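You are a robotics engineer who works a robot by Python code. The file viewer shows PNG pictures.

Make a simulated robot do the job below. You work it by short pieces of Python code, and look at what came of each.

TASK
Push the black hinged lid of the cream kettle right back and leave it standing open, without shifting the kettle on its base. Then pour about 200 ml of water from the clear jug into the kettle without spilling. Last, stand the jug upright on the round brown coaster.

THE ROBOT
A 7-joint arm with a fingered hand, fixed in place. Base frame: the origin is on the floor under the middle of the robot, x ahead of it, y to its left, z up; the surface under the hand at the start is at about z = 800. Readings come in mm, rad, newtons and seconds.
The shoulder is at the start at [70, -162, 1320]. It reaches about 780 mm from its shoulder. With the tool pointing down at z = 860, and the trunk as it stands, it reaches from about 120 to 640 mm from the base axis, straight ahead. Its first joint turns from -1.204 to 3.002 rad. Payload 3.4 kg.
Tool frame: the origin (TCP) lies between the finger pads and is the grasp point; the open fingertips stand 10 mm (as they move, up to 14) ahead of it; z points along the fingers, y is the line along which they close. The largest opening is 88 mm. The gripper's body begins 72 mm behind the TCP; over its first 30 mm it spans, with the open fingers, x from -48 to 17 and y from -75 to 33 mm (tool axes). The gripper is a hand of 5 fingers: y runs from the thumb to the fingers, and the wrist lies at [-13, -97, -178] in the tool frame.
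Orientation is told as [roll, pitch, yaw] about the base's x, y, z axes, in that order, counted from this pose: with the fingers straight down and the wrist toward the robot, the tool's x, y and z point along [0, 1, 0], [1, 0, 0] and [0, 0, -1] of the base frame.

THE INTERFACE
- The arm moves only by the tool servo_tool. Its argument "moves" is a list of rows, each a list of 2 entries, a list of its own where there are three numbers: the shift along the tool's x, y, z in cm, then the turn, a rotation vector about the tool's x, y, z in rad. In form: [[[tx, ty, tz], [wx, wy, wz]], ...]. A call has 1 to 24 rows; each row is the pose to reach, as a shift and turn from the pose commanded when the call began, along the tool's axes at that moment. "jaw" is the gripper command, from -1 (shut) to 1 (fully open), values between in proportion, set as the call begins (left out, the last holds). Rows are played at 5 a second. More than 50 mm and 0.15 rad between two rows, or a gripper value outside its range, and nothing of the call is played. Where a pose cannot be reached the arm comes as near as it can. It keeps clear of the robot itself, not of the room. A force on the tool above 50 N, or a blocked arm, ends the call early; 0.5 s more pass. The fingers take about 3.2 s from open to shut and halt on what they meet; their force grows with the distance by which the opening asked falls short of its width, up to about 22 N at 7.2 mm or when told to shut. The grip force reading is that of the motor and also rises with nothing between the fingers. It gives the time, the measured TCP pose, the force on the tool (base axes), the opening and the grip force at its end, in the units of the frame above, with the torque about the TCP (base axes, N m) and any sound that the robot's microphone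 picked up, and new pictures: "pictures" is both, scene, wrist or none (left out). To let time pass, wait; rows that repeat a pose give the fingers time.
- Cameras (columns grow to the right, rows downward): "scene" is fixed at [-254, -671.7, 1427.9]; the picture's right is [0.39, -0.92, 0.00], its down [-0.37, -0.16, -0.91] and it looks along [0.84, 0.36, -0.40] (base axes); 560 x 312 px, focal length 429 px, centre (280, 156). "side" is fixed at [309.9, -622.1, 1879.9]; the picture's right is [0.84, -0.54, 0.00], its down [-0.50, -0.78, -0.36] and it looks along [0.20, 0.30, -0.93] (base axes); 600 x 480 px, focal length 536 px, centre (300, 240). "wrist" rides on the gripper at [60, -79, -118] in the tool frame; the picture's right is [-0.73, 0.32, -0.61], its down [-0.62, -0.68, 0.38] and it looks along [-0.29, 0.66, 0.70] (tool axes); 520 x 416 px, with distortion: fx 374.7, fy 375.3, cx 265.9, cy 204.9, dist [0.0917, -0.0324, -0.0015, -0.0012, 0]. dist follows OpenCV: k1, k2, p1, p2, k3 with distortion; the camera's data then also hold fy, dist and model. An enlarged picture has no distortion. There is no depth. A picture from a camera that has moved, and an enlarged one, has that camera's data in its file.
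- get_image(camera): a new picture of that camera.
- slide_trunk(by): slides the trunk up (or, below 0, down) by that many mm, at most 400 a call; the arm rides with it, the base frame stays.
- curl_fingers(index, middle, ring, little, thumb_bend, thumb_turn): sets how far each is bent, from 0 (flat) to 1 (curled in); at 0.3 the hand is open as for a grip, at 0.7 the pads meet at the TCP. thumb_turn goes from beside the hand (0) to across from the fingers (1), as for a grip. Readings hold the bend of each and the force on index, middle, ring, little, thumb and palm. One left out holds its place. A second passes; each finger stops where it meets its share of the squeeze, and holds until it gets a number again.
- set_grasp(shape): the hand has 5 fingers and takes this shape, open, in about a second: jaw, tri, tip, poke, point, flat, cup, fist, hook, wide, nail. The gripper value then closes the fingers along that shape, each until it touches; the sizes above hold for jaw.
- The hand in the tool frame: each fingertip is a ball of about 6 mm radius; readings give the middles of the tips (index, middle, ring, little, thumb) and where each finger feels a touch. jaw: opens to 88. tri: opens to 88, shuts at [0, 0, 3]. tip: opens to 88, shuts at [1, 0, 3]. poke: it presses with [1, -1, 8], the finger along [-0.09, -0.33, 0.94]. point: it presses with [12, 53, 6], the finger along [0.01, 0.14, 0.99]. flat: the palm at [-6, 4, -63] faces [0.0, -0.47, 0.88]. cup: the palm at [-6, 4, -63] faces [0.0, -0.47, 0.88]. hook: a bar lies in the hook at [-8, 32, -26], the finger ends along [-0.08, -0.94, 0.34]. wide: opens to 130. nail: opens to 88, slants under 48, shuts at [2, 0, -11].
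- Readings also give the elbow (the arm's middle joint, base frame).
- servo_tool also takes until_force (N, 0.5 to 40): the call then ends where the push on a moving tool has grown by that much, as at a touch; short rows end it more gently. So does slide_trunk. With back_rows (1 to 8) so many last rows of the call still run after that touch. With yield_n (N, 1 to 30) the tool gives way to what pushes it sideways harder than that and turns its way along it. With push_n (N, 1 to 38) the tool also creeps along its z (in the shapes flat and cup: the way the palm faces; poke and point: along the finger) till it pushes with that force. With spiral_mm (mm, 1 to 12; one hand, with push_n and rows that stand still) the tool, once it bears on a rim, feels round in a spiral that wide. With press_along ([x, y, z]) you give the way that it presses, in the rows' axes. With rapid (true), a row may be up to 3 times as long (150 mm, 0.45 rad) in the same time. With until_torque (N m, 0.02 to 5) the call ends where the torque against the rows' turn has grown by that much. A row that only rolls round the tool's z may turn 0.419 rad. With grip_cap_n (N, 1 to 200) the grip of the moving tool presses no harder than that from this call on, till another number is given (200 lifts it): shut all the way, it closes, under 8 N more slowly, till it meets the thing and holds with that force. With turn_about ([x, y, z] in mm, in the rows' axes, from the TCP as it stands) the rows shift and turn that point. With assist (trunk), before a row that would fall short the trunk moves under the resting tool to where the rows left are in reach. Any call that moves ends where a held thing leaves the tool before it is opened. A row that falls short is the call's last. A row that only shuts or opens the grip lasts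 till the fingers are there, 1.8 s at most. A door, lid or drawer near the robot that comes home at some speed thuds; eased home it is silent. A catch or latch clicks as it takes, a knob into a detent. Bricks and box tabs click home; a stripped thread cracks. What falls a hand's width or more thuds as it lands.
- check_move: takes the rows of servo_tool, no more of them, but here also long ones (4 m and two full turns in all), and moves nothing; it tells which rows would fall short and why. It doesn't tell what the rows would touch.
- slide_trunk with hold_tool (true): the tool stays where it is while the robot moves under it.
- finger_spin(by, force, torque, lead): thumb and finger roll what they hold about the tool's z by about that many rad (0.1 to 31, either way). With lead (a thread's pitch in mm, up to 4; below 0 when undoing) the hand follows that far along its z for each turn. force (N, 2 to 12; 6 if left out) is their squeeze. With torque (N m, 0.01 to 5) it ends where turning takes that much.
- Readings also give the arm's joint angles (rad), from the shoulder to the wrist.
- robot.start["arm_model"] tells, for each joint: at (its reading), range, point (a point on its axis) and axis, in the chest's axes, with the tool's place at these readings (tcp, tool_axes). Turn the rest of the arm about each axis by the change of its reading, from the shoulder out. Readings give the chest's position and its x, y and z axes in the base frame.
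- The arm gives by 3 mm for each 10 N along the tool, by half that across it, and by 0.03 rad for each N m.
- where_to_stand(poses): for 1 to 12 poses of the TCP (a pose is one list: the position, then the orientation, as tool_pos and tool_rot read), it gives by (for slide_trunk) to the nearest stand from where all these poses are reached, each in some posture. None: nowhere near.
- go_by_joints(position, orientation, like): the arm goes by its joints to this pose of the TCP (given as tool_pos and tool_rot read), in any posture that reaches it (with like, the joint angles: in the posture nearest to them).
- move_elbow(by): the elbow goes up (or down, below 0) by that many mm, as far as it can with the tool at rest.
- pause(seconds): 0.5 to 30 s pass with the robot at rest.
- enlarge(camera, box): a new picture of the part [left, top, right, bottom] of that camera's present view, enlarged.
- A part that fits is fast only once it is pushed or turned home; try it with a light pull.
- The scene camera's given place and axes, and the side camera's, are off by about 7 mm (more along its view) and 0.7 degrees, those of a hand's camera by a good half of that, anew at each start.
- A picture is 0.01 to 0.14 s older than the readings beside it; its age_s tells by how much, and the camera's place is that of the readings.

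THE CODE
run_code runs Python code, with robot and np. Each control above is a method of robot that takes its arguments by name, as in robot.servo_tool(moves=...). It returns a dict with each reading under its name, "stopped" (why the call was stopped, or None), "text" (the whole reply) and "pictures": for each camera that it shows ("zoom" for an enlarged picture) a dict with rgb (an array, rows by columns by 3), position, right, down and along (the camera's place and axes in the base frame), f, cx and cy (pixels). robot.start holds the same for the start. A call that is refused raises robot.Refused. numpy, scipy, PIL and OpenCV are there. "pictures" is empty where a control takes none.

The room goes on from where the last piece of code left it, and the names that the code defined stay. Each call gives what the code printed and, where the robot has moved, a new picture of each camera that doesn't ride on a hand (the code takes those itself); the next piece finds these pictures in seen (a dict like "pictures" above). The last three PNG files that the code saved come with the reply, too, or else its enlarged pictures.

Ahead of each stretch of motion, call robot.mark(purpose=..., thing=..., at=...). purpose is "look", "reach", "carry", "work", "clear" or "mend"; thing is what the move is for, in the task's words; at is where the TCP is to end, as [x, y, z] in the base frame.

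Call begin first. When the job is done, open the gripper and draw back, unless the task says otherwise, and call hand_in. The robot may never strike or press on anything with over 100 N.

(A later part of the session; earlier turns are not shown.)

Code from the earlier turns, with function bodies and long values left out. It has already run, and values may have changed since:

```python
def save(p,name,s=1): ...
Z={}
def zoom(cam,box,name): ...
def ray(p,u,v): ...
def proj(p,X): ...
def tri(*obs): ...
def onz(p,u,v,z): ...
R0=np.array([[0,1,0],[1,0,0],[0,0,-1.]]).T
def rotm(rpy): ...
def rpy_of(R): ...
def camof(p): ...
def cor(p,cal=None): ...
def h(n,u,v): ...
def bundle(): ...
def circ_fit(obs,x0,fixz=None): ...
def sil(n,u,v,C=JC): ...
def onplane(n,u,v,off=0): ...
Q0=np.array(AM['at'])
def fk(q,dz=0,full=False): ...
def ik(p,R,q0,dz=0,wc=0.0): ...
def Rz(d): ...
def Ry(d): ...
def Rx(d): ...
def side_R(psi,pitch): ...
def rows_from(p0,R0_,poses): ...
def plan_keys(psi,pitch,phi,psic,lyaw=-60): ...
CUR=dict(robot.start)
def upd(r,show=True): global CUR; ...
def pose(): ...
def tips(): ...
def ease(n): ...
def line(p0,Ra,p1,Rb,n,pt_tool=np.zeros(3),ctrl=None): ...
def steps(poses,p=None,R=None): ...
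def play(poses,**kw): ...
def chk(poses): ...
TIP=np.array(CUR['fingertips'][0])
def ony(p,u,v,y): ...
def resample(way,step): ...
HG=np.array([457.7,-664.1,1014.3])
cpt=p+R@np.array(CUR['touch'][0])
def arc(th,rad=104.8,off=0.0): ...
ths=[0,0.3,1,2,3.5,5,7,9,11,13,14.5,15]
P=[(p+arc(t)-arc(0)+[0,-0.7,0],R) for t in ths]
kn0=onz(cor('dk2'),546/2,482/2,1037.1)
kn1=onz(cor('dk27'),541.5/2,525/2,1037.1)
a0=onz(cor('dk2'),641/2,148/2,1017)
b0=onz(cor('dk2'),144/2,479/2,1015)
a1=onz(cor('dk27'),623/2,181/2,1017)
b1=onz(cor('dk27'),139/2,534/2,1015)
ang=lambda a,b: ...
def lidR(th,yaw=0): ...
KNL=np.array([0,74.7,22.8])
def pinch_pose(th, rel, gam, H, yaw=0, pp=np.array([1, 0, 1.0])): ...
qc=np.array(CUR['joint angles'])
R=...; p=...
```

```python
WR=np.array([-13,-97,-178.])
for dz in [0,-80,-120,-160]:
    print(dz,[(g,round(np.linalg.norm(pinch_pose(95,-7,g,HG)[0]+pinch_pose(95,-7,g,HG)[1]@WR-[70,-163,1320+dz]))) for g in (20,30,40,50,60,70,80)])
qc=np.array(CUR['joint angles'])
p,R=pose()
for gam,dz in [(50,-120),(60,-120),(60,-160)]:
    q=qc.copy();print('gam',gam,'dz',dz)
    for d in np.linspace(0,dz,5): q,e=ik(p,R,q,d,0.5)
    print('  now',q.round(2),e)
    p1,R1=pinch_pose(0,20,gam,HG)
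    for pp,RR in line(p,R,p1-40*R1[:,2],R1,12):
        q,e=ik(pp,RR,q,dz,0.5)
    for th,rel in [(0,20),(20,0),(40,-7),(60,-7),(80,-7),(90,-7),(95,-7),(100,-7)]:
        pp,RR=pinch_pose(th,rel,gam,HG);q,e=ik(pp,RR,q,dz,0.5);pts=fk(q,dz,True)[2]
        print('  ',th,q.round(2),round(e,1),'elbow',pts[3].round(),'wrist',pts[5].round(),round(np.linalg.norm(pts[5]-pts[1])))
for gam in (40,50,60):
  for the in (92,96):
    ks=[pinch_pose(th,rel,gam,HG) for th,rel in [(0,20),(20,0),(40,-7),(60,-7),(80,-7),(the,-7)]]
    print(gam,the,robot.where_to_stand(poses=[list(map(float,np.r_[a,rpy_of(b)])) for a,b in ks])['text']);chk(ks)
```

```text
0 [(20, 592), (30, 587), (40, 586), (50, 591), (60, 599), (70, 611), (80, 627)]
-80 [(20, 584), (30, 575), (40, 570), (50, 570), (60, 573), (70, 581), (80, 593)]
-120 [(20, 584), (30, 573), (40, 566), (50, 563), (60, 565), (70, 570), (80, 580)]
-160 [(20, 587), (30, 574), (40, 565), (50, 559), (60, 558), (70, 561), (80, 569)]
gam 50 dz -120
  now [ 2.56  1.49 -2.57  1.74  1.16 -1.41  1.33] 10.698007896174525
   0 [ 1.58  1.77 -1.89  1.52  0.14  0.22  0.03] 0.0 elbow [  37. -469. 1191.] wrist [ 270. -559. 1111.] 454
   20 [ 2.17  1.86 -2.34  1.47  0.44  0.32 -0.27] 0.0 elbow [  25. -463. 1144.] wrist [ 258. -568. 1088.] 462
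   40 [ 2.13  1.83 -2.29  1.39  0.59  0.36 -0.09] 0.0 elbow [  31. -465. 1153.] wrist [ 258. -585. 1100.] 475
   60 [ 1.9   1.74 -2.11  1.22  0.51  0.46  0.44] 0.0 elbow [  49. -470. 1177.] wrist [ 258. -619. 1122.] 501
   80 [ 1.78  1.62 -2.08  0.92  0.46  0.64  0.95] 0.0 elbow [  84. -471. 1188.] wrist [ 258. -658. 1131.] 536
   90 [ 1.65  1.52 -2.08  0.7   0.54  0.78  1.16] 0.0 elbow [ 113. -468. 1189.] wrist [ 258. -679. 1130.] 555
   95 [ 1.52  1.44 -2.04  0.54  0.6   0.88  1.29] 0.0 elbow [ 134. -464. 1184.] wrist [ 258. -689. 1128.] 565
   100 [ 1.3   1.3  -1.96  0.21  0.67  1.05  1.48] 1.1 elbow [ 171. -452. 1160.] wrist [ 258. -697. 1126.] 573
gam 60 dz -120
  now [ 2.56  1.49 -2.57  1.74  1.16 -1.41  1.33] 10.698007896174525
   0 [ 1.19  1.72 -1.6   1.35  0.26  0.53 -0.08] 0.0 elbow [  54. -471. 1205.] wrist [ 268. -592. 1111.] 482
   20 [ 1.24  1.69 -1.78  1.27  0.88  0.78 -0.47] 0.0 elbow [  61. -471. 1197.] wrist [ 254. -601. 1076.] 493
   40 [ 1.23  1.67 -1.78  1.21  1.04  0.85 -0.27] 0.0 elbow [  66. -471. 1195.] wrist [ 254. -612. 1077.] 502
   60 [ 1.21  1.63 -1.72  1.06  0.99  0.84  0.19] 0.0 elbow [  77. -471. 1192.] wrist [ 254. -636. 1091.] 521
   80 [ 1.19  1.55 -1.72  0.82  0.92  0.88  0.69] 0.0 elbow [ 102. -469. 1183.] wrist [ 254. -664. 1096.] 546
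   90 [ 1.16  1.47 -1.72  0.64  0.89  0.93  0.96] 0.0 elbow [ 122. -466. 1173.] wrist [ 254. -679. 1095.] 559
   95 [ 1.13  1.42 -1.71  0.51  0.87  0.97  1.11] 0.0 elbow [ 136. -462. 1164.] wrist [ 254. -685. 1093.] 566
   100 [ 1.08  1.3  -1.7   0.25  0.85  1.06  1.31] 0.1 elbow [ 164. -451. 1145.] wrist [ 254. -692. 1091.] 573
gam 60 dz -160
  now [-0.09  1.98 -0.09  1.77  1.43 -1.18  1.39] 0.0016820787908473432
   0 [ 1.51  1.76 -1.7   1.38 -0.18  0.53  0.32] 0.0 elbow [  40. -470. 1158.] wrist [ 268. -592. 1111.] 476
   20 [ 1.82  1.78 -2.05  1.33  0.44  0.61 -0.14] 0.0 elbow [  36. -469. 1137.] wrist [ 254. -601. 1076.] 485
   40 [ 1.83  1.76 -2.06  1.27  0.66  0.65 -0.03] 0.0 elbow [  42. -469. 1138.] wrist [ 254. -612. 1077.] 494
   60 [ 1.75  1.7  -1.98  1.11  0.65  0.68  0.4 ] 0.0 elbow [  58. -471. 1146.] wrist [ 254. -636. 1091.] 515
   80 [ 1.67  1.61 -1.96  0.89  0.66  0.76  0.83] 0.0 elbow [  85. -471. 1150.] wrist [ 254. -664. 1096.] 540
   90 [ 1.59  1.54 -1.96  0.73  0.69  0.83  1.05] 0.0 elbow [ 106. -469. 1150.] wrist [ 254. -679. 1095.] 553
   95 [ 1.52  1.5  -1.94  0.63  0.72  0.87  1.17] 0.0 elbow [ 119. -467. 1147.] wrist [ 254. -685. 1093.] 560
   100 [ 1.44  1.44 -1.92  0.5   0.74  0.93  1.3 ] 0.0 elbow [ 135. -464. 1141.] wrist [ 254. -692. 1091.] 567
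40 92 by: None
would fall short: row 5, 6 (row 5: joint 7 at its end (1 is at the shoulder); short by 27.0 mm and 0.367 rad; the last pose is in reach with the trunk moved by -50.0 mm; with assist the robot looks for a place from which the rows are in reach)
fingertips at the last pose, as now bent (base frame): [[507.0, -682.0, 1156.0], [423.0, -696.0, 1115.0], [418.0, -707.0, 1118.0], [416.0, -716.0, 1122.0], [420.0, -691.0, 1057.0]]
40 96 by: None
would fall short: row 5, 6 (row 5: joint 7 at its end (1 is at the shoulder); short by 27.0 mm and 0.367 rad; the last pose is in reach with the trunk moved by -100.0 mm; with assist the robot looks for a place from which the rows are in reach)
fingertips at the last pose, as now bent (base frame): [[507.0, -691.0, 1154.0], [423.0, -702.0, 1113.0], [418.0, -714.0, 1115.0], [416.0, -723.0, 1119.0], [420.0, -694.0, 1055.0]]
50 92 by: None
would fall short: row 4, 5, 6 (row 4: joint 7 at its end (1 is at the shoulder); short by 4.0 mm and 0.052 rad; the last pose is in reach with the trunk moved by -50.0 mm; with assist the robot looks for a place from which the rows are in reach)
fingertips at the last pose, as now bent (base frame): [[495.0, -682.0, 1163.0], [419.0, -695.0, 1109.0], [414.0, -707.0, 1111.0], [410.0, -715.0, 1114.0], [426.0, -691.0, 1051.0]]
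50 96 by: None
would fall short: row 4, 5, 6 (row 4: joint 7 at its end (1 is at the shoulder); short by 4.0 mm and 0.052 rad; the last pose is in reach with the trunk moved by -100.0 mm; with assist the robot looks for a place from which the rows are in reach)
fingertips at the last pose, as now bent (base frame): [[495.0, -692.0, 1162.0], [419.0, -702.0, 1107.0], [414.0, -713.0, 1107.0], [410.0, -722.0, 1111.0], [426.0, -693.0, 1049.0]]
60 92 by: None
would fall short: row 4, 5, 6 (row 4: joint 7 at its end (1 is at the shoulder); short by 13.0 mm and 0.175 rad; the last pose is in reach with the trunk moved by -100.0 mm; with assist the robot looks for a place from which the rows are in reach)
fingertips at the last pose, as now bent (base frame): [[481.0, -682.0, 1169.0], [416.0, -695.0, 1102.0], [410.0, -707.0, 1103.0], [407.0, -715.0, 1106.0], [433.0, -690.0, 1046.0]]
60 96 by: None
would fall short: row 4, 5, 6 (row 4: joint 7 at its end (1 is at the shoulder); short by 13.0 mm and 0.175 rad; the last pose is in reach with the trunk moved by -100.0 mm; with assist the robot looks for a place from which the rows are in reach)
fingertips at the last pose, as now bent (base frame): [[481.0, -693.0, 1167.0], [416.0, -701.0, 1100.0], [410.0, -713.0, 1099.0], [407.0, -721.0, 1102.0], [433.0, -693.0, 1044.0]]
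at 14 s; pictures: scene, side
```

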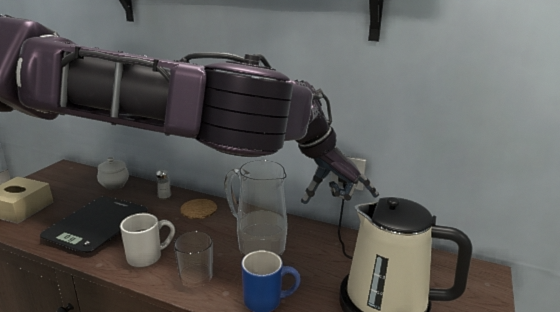

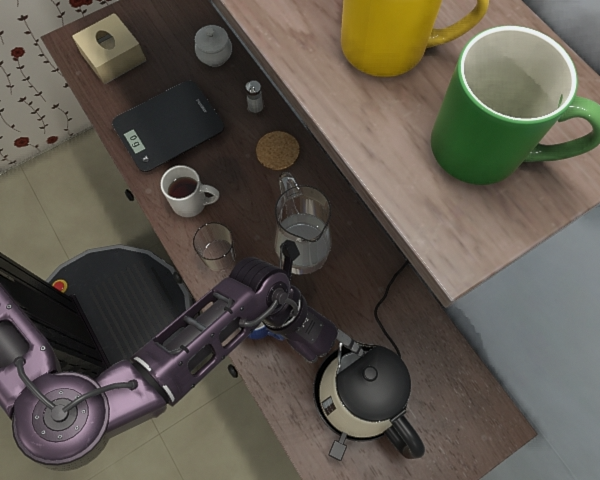

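```python
KYAW=2.3
KN1=np.array([454.2,-593.5,1037.1])
H1=KN1-lidR(0,KYAW)@KNL;print(H1)
GAM=60;DZ=-160
for th,rel in [(0,20),(20,0),(40,-7),(80,-7),(92,-7),(97,-7)]:
    a,b=pinch_pose(th,rel,GAM,HG,KYAW);print(th,robot.where_to_stand(poses=[list(map(float,np.r_[a,rpy_of(b)]))])['text'])
pp,Rp=pinch_pose(0,20,GAM,H1,KYAW)
ppre=pp+[0,0,22]-Rp[:,2]*22
for seed in ([1.3,1.72,-1.5,1.4,0,0.5,0.2],[1.0,1.72,-1.3,1.4,0.2,0.5,0.0]):
    qg,e=ik(ppre,Rp,np.array(seed),DZ,0.3);print(qg.round(2),e,fk(qg,DZ,True)[2][[3,5]].round())
qc=np.array(CUR['joint angles'])
ft=np.array(CUR['fingertips'])
for s in np.linspace(0,1,11):
    a,B,pts=fk(qc+(qg-qc)*s,0,True)
    print(round(s,1),'idx',(a+B@ft[0]).round(),'thumb',(a+B@ft[4]).round(),'knuck',(a+B@[-20,12,-10]).round(),'cam',(a+B@[60,-79,-118]).round(),'wrist',pts[5].round())
```

```text
[ 457.1978 -668.1398 1014.3   ]
0 by: -200.0
20 by: -200.0
40 by: -200.0
80 by: -200.0
92 by: None
97 by: None
[ 1.21  1.84 -1.41  1.44 -0.11  0.59  0.31] 0.003880461616484285 [[  21. -466. 1183.]
 [ 246. -594. 1141.]]
[ 0.91  1.86 -1.24  1.44  0.13  0.59  0.13] 0.0035126865124536348 [[  27. -465. 1205.]
 [ 246. -594. 1141.]]
0.0 idx [ 459. -555. 1045.] thumb [ 389. -443. 1041.] knuck [ 400. -508. 1043.] cam [ 435. -404. 1163.] wrist [ 367. -430. 1225.]
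0.1 idx [ 489. -569. 1072.] thumb [ 401. -472. 1051.] knuck [ 424. -534. 1061.] cam [ 428. -416. 1172.] wrist [ 359. -449. 1230.]
0.2 idx [ 513. -578. 1102.] thumb [ 412. -502. 1064.] knuck [ 444. -557. 1083.] cam [ 418. -429. 1179.] wrist [ 351. -467. 1235.]
0.3 idx [ 530. -581. 1134.] thumb [ 420. -531. 1080.] knuck [ 460. -576. 1109.] cam [ 405. -443. 1183.] wrist [ 342. -485. 1242.]
0.4 idx [ 539. -578. 1164.] thumb [ 426. -557. 1099.] knuck [ 472. -590. 1136.] cam [ 389. -459. 1186.] wrist [ 331. -502. 1249.]
0.5 idx [ 542. -569. 1190.] thumb [ 430. -581. 1121.] knuck [ 479. -598. 1163.] cam [ 372. -477. 1188.] wrist [ 319. -519. 1256.]
0.6 idx [ 537. -557. 1211.] thumb [ 432. -600. 1144.] knuck [ 481. -601. 1189.] cam [ 355. -498. 1190.] wrist [ 307. -535. 1264.]
0.7 idx [ 525. -542. 1224.] thumb [ 431. -615. 1167.] knuck [ 478. -598. 1211.] cam [ 336. -521. 1193.] wrist [ 293. -551. 1272.]
0.8 idx [ 507. -527. 1231.] thumb [ 428. -625. 1189.] knuck [ 470. -592. 1229.] cam [ 318. -545. 1197.] wrist [ 278. -566. 1281.]
0.9 idx [ 482. -514. 1231.] thumb [ 422. -629. 1210.] knuck [ 457. -583. 1242.] cam [ 300. -569. 1203.] wrist [ 263. -580. 1291.]
1.0 idx [ 452. -503. 1226.] thumb [ 413. -629. 1227.] knuck [ 439. -572. 1250.] cam [ 282. -592. 1212.] wrist [ 246. -594. 1301.]
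at 14 s; pictures: scene, side
```

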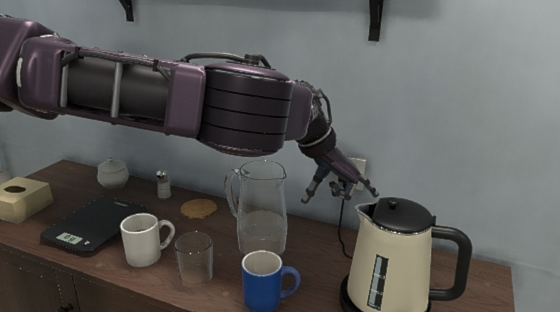

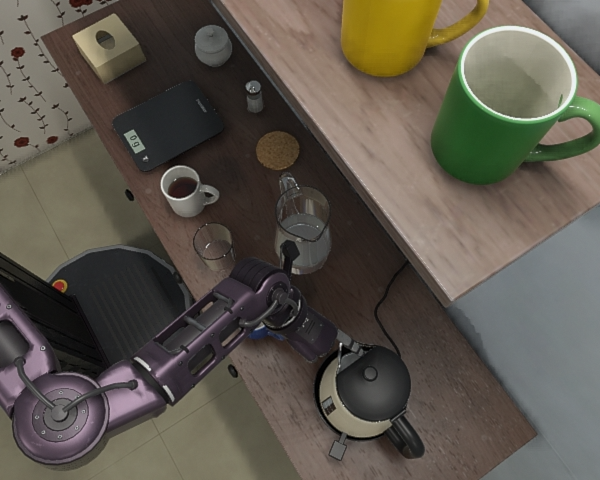

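```python
DZ=-195
ppre=pp+[0,0,26]-Rp[:,2]*20
qg,e=ik(ppre,Rp,np.array([1.1,1.8,-1.25,1.4,0.0,0.5,0.2]),DZ,0.3);print(qg.round(2),e,fk(qg,DZ,True)[2][[3,5]].round())
robot.mark(purpose='mend',thing='knob of the black hinged lid',at=pp.round().tolist())
upd(robot.go_by_joints(position=(ppre-[0,0,DZ]).tolist(),orientation=rpy_of(Rp).tolist(),like=qg.tolist()))
p,R=pose()
assert np.linalg.norm(p-(ppre-[0,0,DZ]))<8
upd(robot.set_grasp(shape='tip'))
print(tips())
zoom('scene',[230,0,480,140],'s8');save(Z['s8'],'s8.png',2)
```

```text
[ 0.96  1.87 -1.14  1.43 -0.1   0.61  0.38] 0.005059910268965212 [[  22. -464. 1173.]
 [ 248. -595. 1144.]]
clock: 17.4
tool_pos: [437.6, -584.2, 1266.1]
tool_rot: [-1.224, -0.003, 1.087]
force: [0.5, 0.4, 0.1]
wrist_torque: [-0.01, 0.0, 0.02]
opening: 118.3
grip_force: 0.1
shape: fingers
bend: [0.0, 0.95, 0.95, 0.95, 0.3, 0.97]
finger forces: [0.0, 0.0, 0.0, 0.0, 0.1, 0.1]
fingertips: [[10.1, 81.5, -20.0], [-8.1, -10.3, -40.8], [-19.8, -11.8, -45.1], [-28.7, -10.8, -48.5], [0.5, -50.3, 1.1]]
joint angles: [0.918, 1.885, -1.121, 1.454, -0.056, 0.592, 0.353]
elbow: [17.6, -463.3, 1373.4]
trunk travel left (down, up): [-806.0, 134.0]
chest position: [-0.3, -2.9, 1319.6]
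chest axes: [[1.0, 0.0, 0.0003], [0.0, 1.0, 0.0028], [-0.0003, -0.0028, 1.0]]
clock: 18.3
tool_pos: [437.7, -584.1, 1266.0]
tool_rot: [-1.223, -0.004, 1.085]
force: [0.2, 0.3, 0.6]
wrist_torque: [-0.01, -0.02, 0.03]
opening: 86.2
grip_force: 0.0
shape: tip
bend: [0.3, 0.93, 0.95, 0.96, 0.3, 0.97]
finger forces: [0.1, 0.0, 0.1, 0.1, 0.1, 0.0]
fingertips: [[0.1, 49.5, 1.9], [-6.9, -3.2, -39.6], [-21.0, -8.5, -46.1], [-30.4, -7.2, -50.6], [0.5, -50.3, 1.1]]
joint angles: [0.918, 1.885, -1.121, 1.454, -0.056, 0.592, 0.353]
elbow: [17.6, -463.3, 1373.4]
trunk travel left (down, up): [-806.0, 134.0]
chest position: [-0.3, -2.9, 1319.6]
chest axes: [[1.0, 0.0, 0.0003], [0.0, 1.0, 0.0028], [-0.0003, -0.0028, 1.0]]
[[ 462.3628 -541.1428 1265.4564]
 [ 405.3265 -570.7158 1285.9707]
 [ 401.6688 -574.8479 1301.4205]
 [ 401.3484 -573.2556 1311.7965]
 [ 414.9799 -628.9804 1264.9538]]
s8 (312, 560, 3) {'position': array([-254. , -671.7, 1427.9]), 'right': array([ 0.3907, -0.9205,  0.    ]), 'down': array([-0.3717, -0.1578, -0.9148]), 'along': array([ 0.8421,  0.3574, -0.4038]), 'f': 955.2, 'cx': 112.9, 'cy': 347.7, 'age_s': 0.031}
at 18 s; pictures: scene, side, s8.png
```

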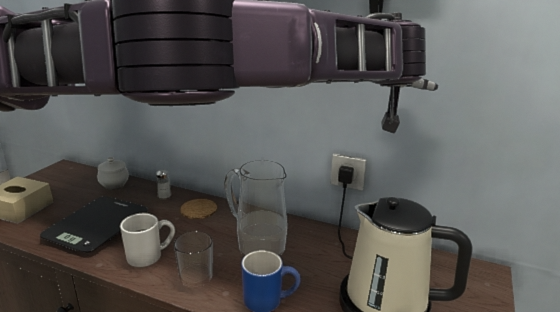

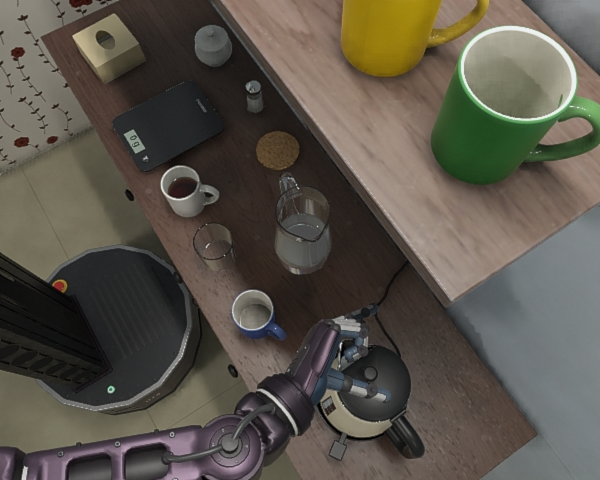

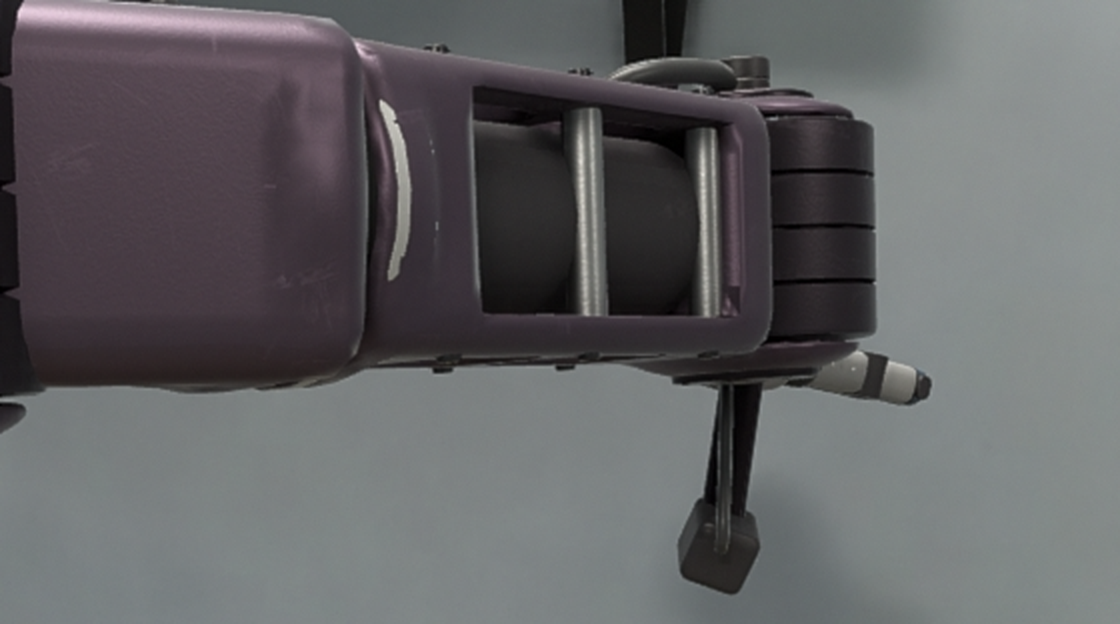

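```python
robot.mark(purpose='reach',thing='knob of the black hinged lid',at=pp.round().tolist())
upd(robot.slide_trunk(by=DZ));print(tips())
ks=[pinch_pose(0,20,GAM,H1,KYAW)]+[pinch_pose(th,rel,GAM,HG+[3,0,0],KYAW) for th,rel in [(20,0),(40,-7),(60,-7),(80,-7),(88,-7),(92,-7),(96,-7),(100,-7),(104,-7)]]
chk(ks)
zoom('side',[300,310,420,406],'d9')
r=robot.get_image(camera='wrist');Z['w9']=r['pictures']['wrist']
for n in ['d9','w9']: save(Z[n],n+'.png',2);print(proj(cor(n),[tips()[0],tips()[4],KN1])*2)
```

```text
clock: 21.3
tool_pos: [436.3, -582.6, 1073.3]
tool_rot: [-1.226, -0.002, 1.086]
force: [-0.7, 0.1, 0.0]
wrist_torque: [0.02, -0.04, 0.01]
opening: 88.0
grip_force: 0.1
shape: tip
bend: [0.3, 0.93, 0.95, 0.96, 0.3, 0.97]
finger forces: [0.0, 0.0, 0.0, 0.0, 0.1, 0.1]
fingertips: [[0.1, 49.5, 1.9], [-8.1, -3.2, -40.0], [-21.4, -5.6, -45.9], [-29.3, -6.9, -51.8], [0.5, -50.3, 1.1]]
joint angles: [0.918, 1.887, -1.112, 1.452, -0.066, 0.593, 0.363]
elbow: [22.2, -462.0, 1175.5]
trunk travel left (down, up): [-611.0, 329.0]
chest position: [-0.2, -2.0, 1124.2]
chest axes: [[1.0, 0.0, 0.0004], [0.0, 1.0, 0.0027], [-0.0004, -0.0027, 1.0]]
[[ 460.9213 -539.6203 1072.6627]
 [ 403.9035 -569.2006 1094.437 ]
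 [ 401.8361 -570.857  1108.9436]
 [ 398.6711 -570.6805 1118.3703]
 [ 413.6261 -627.506  1072.357 ]]
would fall short: row 10 (row 10: the arm is stretched; short by 5.0 mm and 0.035 rad; no clear posture reaches the last pose from here; it does with the tool turned by [-0.209, -0.297, -0.384] rad about the base axes; with assist the robot looks for a place from which the rows are in reach)
fingertips at the last pose, as now bent (base frame): [[489.0, -716.0, 1119.0], [426.0, -716.0, 1096.0], [418.0, -728.0, 1094.0], [412.0, -737.0, 1095.0], [438.0, -698.0, 1037.0]]
d9 (480, 600, 3) {'position': array([ 309.9, -622.1, 1879.9]), 'right': array([ 0.8407, -0.5414,  0.    ]), 'down': array([-0.5046, -0.7836, -0.3623]), 'along': array([ 0.1962,  0.3046, -0.9321]), 'f': 2679.0, 'cx': 0.0, 'cy': -350.0, 'age_s': 0.02}
[[558.2878 277.3736]
 [638.5632 962.997 ]
 [701.2111 637.5362]]
[[584.9084 398.1907]
 [399.3939 853.0692]
 [333.8464 537.3609]]
at 21 s; pictures: scene, side, d9.png, w9.png
```

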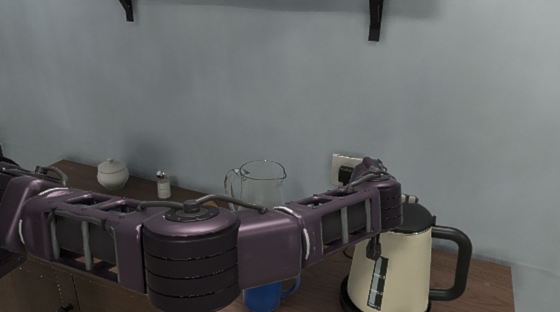

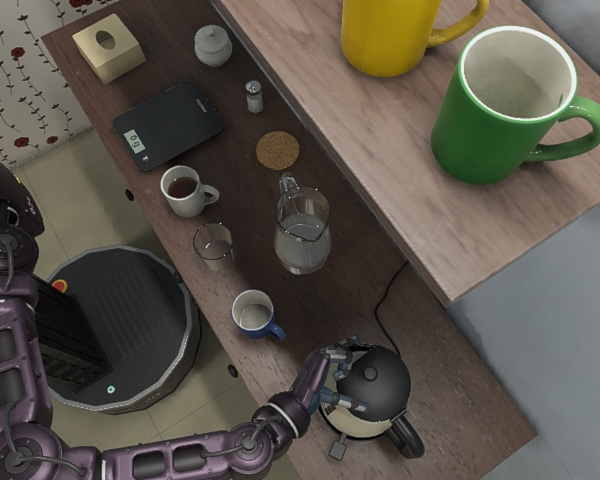

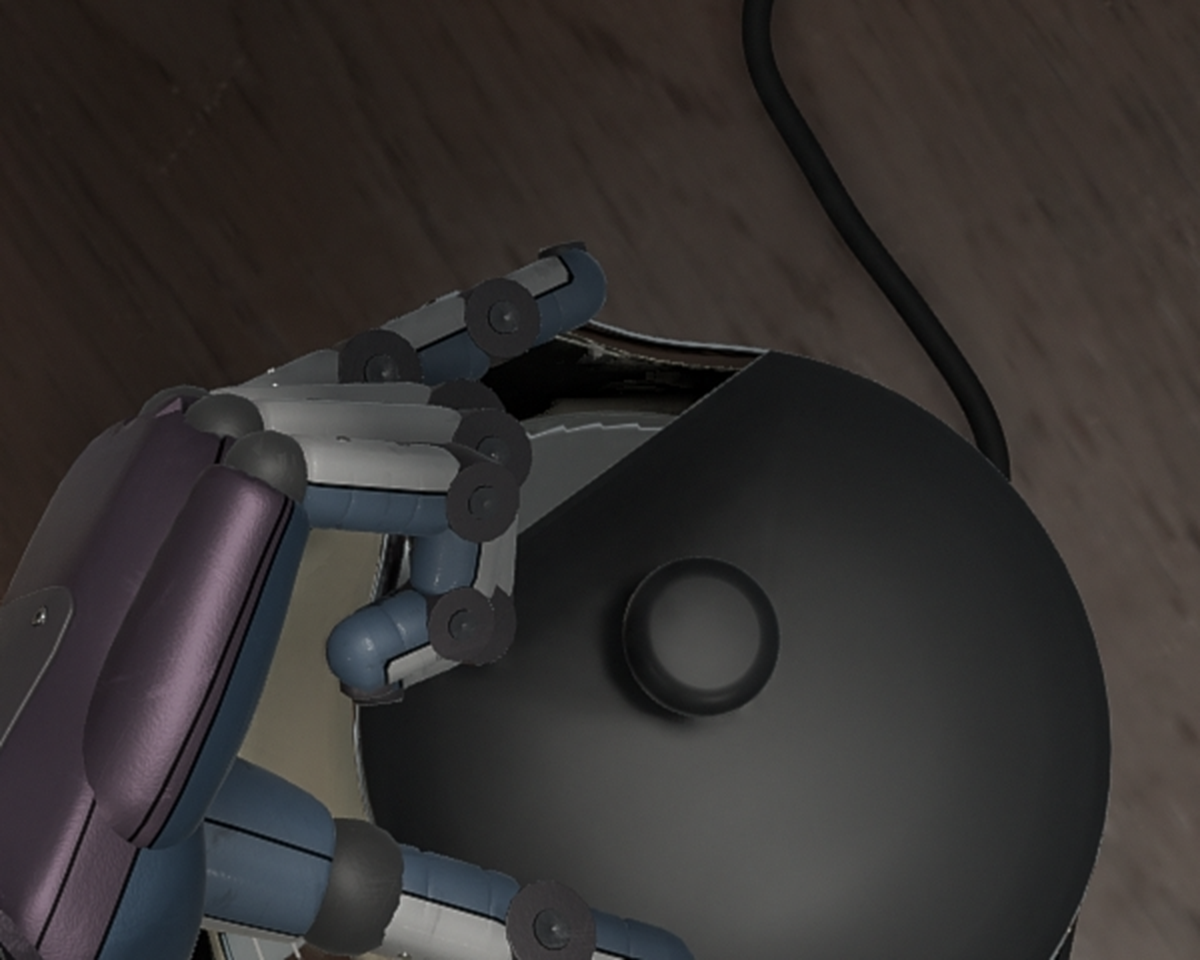

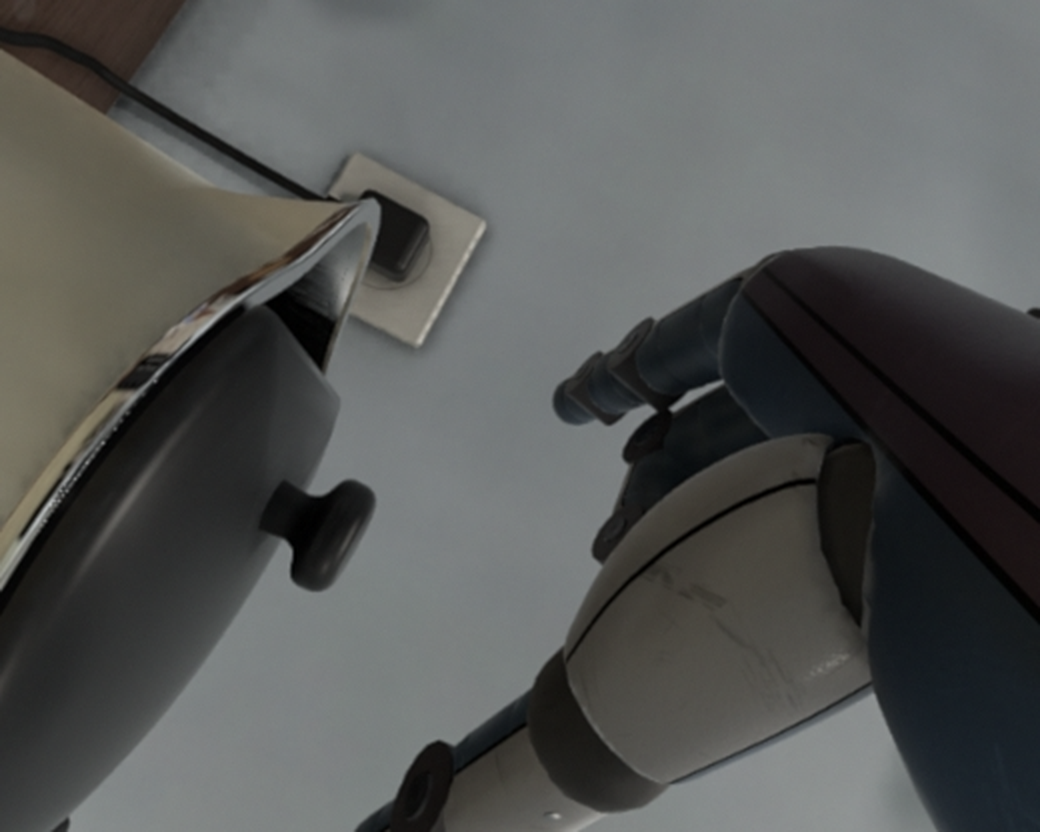

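```python
PP=np.array([0.5,-0.4,1.0])
p,R=pose()
tgt=KN1+[0,0,-0.7]
P=line(p,R,tgt-Rp@PP,Rp,8,PP,ctrl=tgt+[-7,4,20])
play(P,jaw=-0.15,grip_cap_n=6);print(tips(),pose()[0]+pose()[1]@PP)
zoom('side',[320,330,420,410],'d10')
zoom('wrist',[120,190,340,370],'w10')
for n in ['d10','w10']: save(Z[n],n+'.png',2);print(proj(cor(n),[tips()[0],tips()[4],KN1])*2)
```

```text
clock: 23.2
tool_pos: [454.8, -594.3, 1033.9]
tool_rot: [-1.217, 0.002, 1.086]
force: [-1.2, -0.4, -0.5]
wrist_torque: [-0.03, -0.01, 0.02]
opening: 37.3
grip_force: 0.1
shape: tip
bend: [0.53, 0.93, 0.95, 0.96, 0.53, 1.0]
finger forces: [0.1, 0.1, 0.1, 0.0, 0.0, 0.0]
fingertips: [[0.3, 25.1, 2.9], [-8.6, -2.9, -38.0], [-20.2, -5.6, -47.0], [-29.3, -6.9, -51.8], [-0.5, -26.0, 3.4]]
joint angles: [0.941, 1.785, -1.189, 1.353, -0.026, 0.602, 0.265]
elbow: [42.4, -465.4, 1157.3]
joints allow a turn about the tool's z of: [2.443, -3.316]
trunk travel left (down, up): [-611.0, 329.0]
chest position: [0.1, -2.3, 1124.2]
chest axes: [[1.0, 0.0, 0.0001], [0.0, 1.0, 0.0029], [-0.0001, -0.0029, 1.0]]
[[ 468.811  -573.3139 1032.5636]
 [ 424.5656 -581.6046 1055.1386]
 [ 419.4065 -581.9071 1069.1437]
 [ 417.6158 -582.4102 1079.3457]
 [ 445.6578 -618.8723 1033.2431]] [ 455.2895 -595.0118 1033.0853]
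d10 (480, 600, 3) {'position': array([ 309.9, -622.1, 1879.9]), 'right': array([ 0.8407, -0.5414,  0.    ]), 'down': array([-0.5046, -0.7836, -0.3623]), 'along': array([ 0.1962,  0.3046, -0.9321]), 'f': 3214.8, 'cx': -120.0, 'cy': -540.0, 'age_s': 0.042}
w10 (417, 520, 3) {'position': array([ 303.3, -602.8, 1016.6]), 'right': array([-0.1323,  0.4346,  0.8909]), 'down': array([ 0.1929, -0.8703,  0.4532]), 'along': array([0.9723, 0.2318, 0.0313]), 'f': 882.0, 'cx': 342.2, 'cy': 34.9, 'age_s': 0.041}
[[598.5175 334.9606]
 [658.9707 736.5186]
 [601.4533 525.0434]]
[[720.2367 248.0057]
 [509.4783 777.0718]
 [690.5454 477.4155]]
at 23 s; pictures: scene, side, d10.png, w10.png
```

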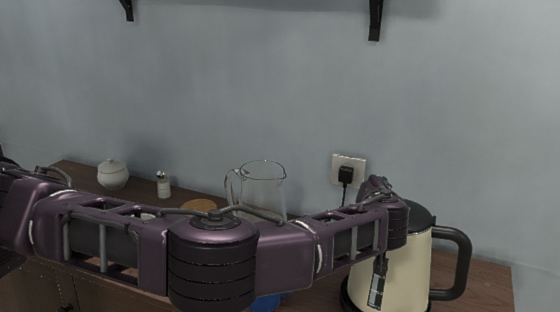

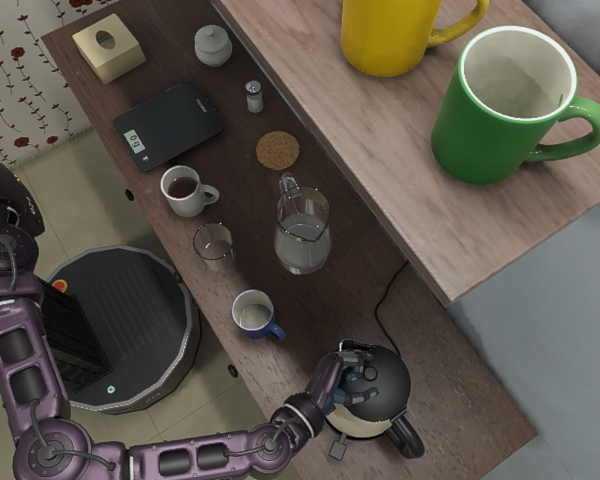

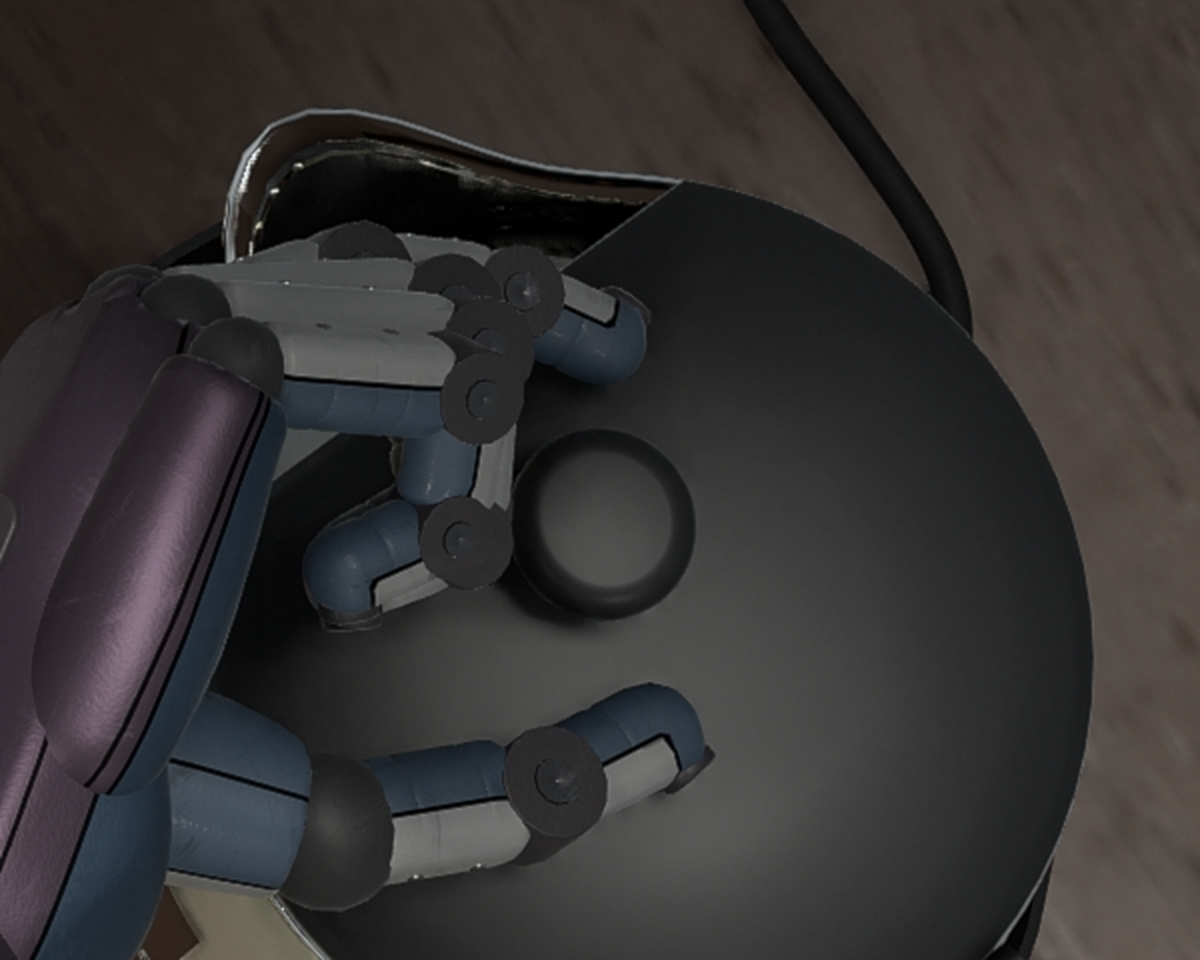

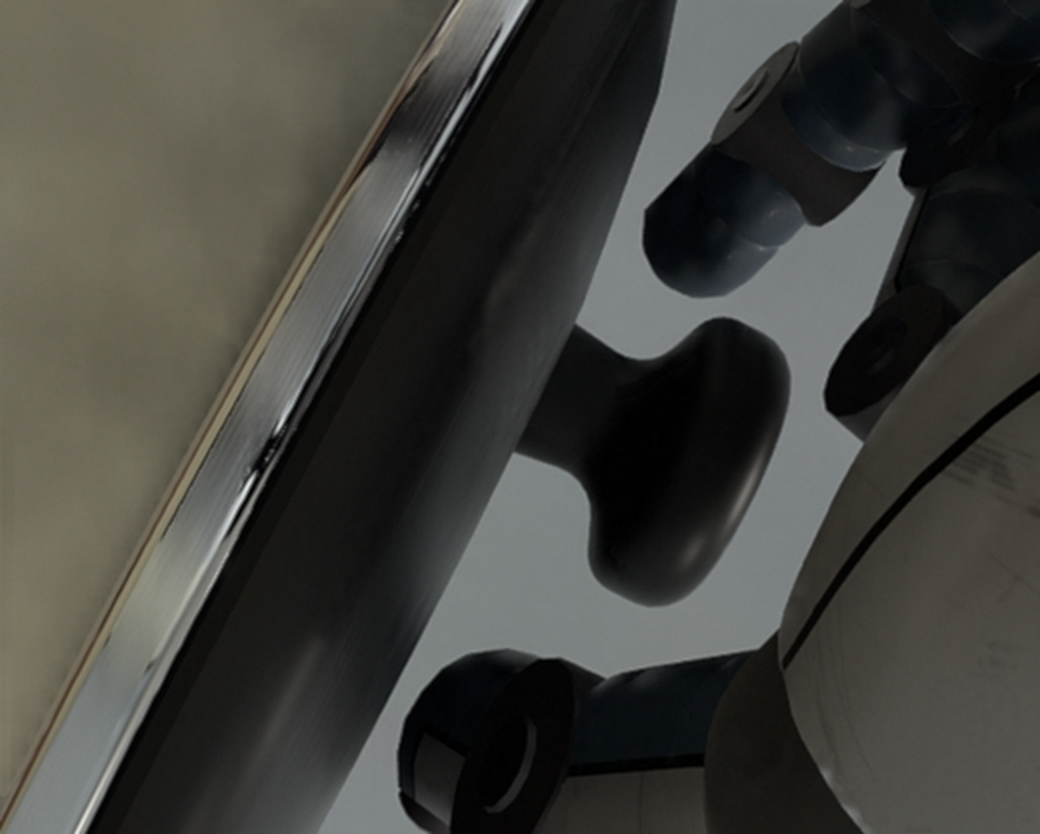

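```python
p,R=pose()
zh=R[:,2]*[1,1,0];zh/=np.linalg.norm(zh)
d=-2.2*zh+0.8*R[:,1]+[0,0,4.0]
play([(p+d*.6,R),(p+d,R)],jaw=-0.32);t=tips();m=(t[0]+t[4])/2;print(m-KN1)
if np.linalg.norm(m-KN1)<2.6:
    upd(robot.servo_tool(moves=[[[0,0,0],[0,0,0]]],jaw=-1,grip_cap_n=6));t=tips();print((t[0]+t[4])/2-KN1)
zoom('side',[320,330,420,410],'d11')
zoom('wrist',[120,190,340,370],'w11')
for n in ['d11','w11']: save(Z[n],n+'.png',2);print(proj(cor(n),[tips()[0],tips()[4],KN1])*2)
```

```text
clock: 24.1
tool_pos: [454.0, -592.6, 1037.8]
tool_rot: [-1.217, 0.002, 1.086]
force: [-0.7, -0.2, -0.6]
wrist_torque: [-0.02, 0.03, 0.0]
opening: 29.0
grip_force: 0.2
shape: tip
bend: [0.6, 0.94, 0.96, 0.97, 0.58, 1.0]
finger forces: [0.0, 0.0, 0.1, 0.1, 0.6, 0.0]
fingertips: [[0.8, 18.1, 2.1], [-6.6, -3.2, -42.1], [-20.2, -5.6, -47.0], [-31.0, -6.8, -53.4], [0.9, -17.6, 1.6]]
touch: [-, -, -, -, [1.2, -12.2, 1.9]]
joint angles: [0.935, 1.798, -1.176, 1.368, -0.035, 0.597, 0.281]
elbow: [40.9, -467.7, 1159.4]
joints allow a turn about the tool's z of: [2.443, -3.491]
trunk travel left (down, up): [-611.0, 329.0]
chest position: [-0.1, -2.2, 1124.2]
chest axes: [[1.0, 0.0, 0.0002], [0.0, 1.0, 0.0028], [-0.0002, -0.0028, 1.0]]
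[ 1.1901  0.4471 -0.7388]
clock: 26.0
tool_pos: [454.0, -592.7, 1037.7]
tool_rot: [-1.217, 0.002, 1.086]
force: [1.7, 1.0, 0.3]
mean force: [0.78, 0.69, -0.01]
wrist_torque: [0.02, -0.01, -0.03]
opening: 19.0
grip_force: 5.8
shape: tip
bend: [0.61, 1.0, 1.0, 1.0, 0.61, 1.0]
finger forces: [5.8, 0.0, 0.1, 0.1, 4.2, 0.0]
fingertips: [[-1.0, 14.5, 3.2], [-6.6, -2.6, -47.6], [-20.7, -6.2, -53.3], [-31.9, -6.9, -57.1], [0.3, -17.1, 1.6]]
touch: [[1.0, 11.4, 2.8], -, -, -, [0.8, -11.9, 1.9]]
joint angles: [0.935, 1.798, -1.176, 1.368, -0.033, 0.6, 0.279]
elbow: [42.6, -469.8, 1159.3]
joints allow a turn about the tool's z of: [2.443, -3.491]
trunk travel left (down, up): [-611.0, 329.0]
chest position: [-0.0, -3.0, 1123.3]
chest axes: [[1.0, 0.0001, -0.0003], [-0.0001, 1.0, 0.0026], [0.0003, -0.0026, 1.0]]
[ 1.2929 -1.4568  0.0994]
d11 (480, 600, 3) {'position': array([ 309.9, -622.1, 1879.9]), 'right': array([ 0.8407, -0.5414,  0.    ]), 'down': array([-0.5046, -0.7836, -0.3623]), 'along': array([ 0.1962,  0.3046, -0.9321]), 'f': 3214.8, 'cx': -120.0, 'cy': -540.0, 'age_s': 0.018}
w11 (417, 520, 3) {'position': array([ 300.4, -601. , 1022.9]), 'right': array([-0.13  ,  0.4346,  0.8912]), 'down': array([ 0.192 , -0.8707,  0.4526]), 'along': array([0.9728, 0.23  , 0.0298]), 'f': 882.0, 'cx': 342.2, 'cy': 34.9, 'age_s': 0.05}
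[[607.4686 403.8388]
 [625.295  656.01  ]
 [601.4533 525.0434]]
[[667.043  335.8938]
 [532.2669 640.7866]
 [612.8682 460.5048]]
at 26 s; pictures: scene, side, d11.png, w11.png
```

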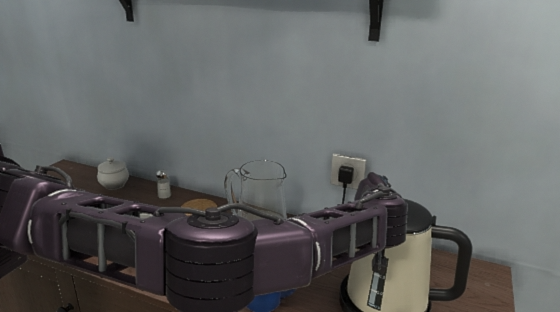

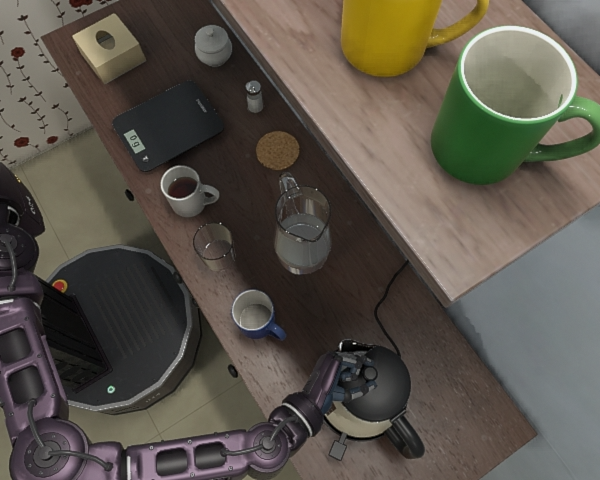

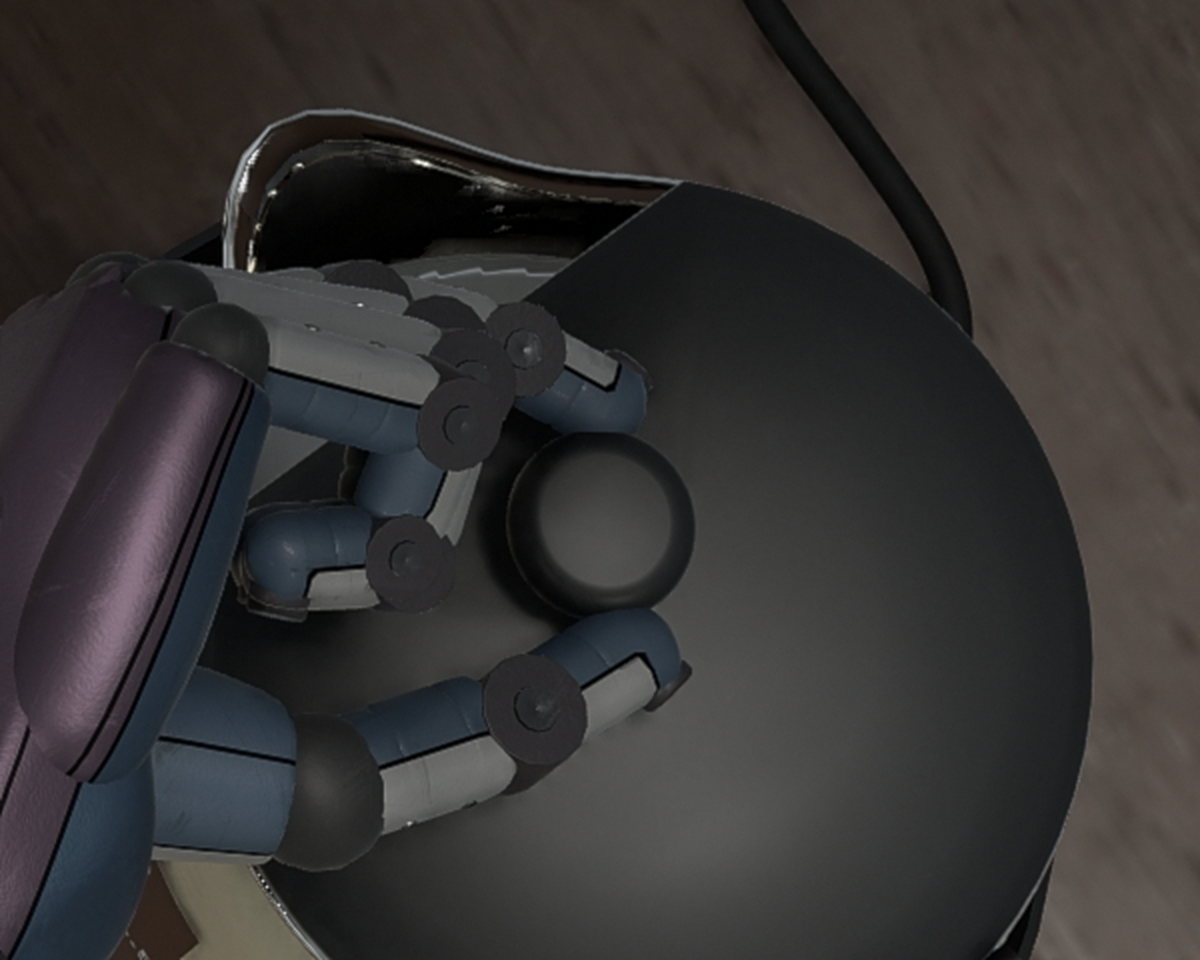

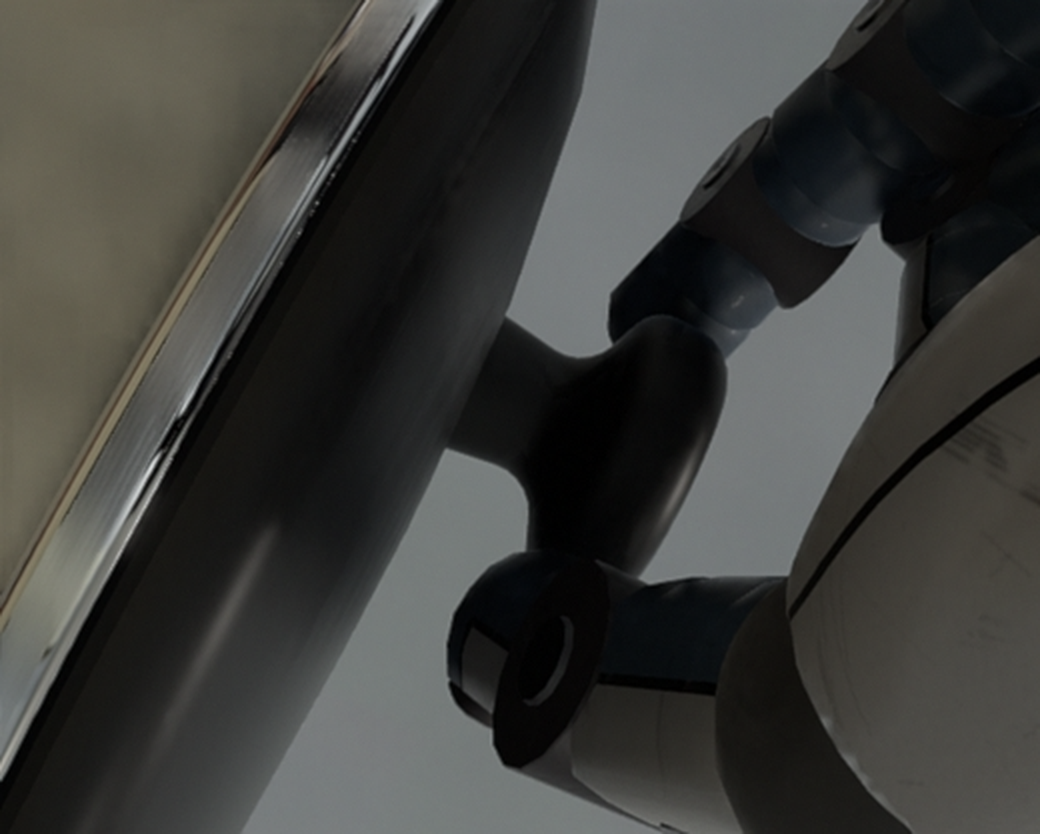

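```python
p,R=pose()
d=np.array([3.6,4.6,0])
robot.mark(purpose='mend',thing='cream kettle on its base',at=(p+d).round().tolist())
play([(p+d*s,R) for s in (.2,.45,.7,.9,1)]);t=tips();print((t[0]+t[4])/2-KN1)
zoom('side',[325,330,425,410],'d12')
zoom('side',[345,385,445,465],'dhg12')
zoom('wrist',[120,190,340,370],'w12')
for n in ['d12','dhg12','w12']: save(Z[n],n+'.png',2)
```

```text
clock: 27.1
tool_pos: [455.6, -590.6, 1039.4]
tool_rot: [-1.218, 0.002, 1.084]
force: [-2.2, -1.0, 0.1]
wrist_torque: [0.02, 0.02, -0.03]
opening: 19.2
grip_force: 3.0
shape: tip
bend: [0.62, 0.98, 1.0, 1.0, 0.6, 1.0]
finger forces: [1.7, 0.0, 0.0, 0.0, 3.0, 0.1]
fingertips: [[-0.1, 13.8, 2.5], [-7.0, -3.0, -45.9], [-20.1, -4.8, -51.5], [-30.7, -5.8, -55.6], [-0.4, -19.2, 2.4]]
touch: [[1.3, 9.7, 2.7], -, -, -, [0.3, -13.5, 3.0]]
joint angles: [0.93, 1.798, -1.166, 1.377, -0.044, 0.586, 0.291]
elbow: [42.6, -469.8, 1159.3]
joints allow a turn about the tool's z of: [2.443, -3.491]
trunk travel left (down, up): [-611.0, 329.0]
chest position: [-0.9, -3.1, 1122.3]
chest axes: [[1.0, -0.0003, 0.0003], [0.0003, 1.0, 0.0033], [-0.0003, -0.0033, 1.0]]
[ 2.2448 -0.6034  1.6935]
d12 (480, 600, 3) {'position': array([ 309.9, -622.1, 1879.9]), 'right': array([ 0.8407, -0.5414,  0.    ]), 'down': array([-0.5046, -0.7836, -0.3623]), 'along': array([ 0.1962,  0.3046, -0.9321]), 'f': 3214.8, 'cx': -150.0, 'cy': -540.0, 'age_s': 0.021}
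dhg12 (480, 600, 3) {'position': array([ 309.9, -622.1, 1879.9]), 'right': array([ 0.8407, -0.5414,  0.    ]), 'down': array([-0.5046, -0.7836, -0.3623]), 'along': array([ 0.1962,  0.3046, -0.9321]), 'f': 3214.8, 'cx': -270.0, 'cy': -870.0, 'age_s': 0.021}
w12 (417, 520, 3) {'position': array([ 302.2, -600.5, 1021.6]), 'right': array([-0.1316,  0.4351,  0.8906]), 'down': array([ 0.1914, -0.8704,  0.4536]), 'along': array([0.9726, 0.2301, 0.0313]), 'f': 882.0, 'cx': 342.2, 'cy': 34.9, 'age_s': 0.02}
at 27 s; pictures: scene, side, d12.png, dhg12.png, w12.png
```

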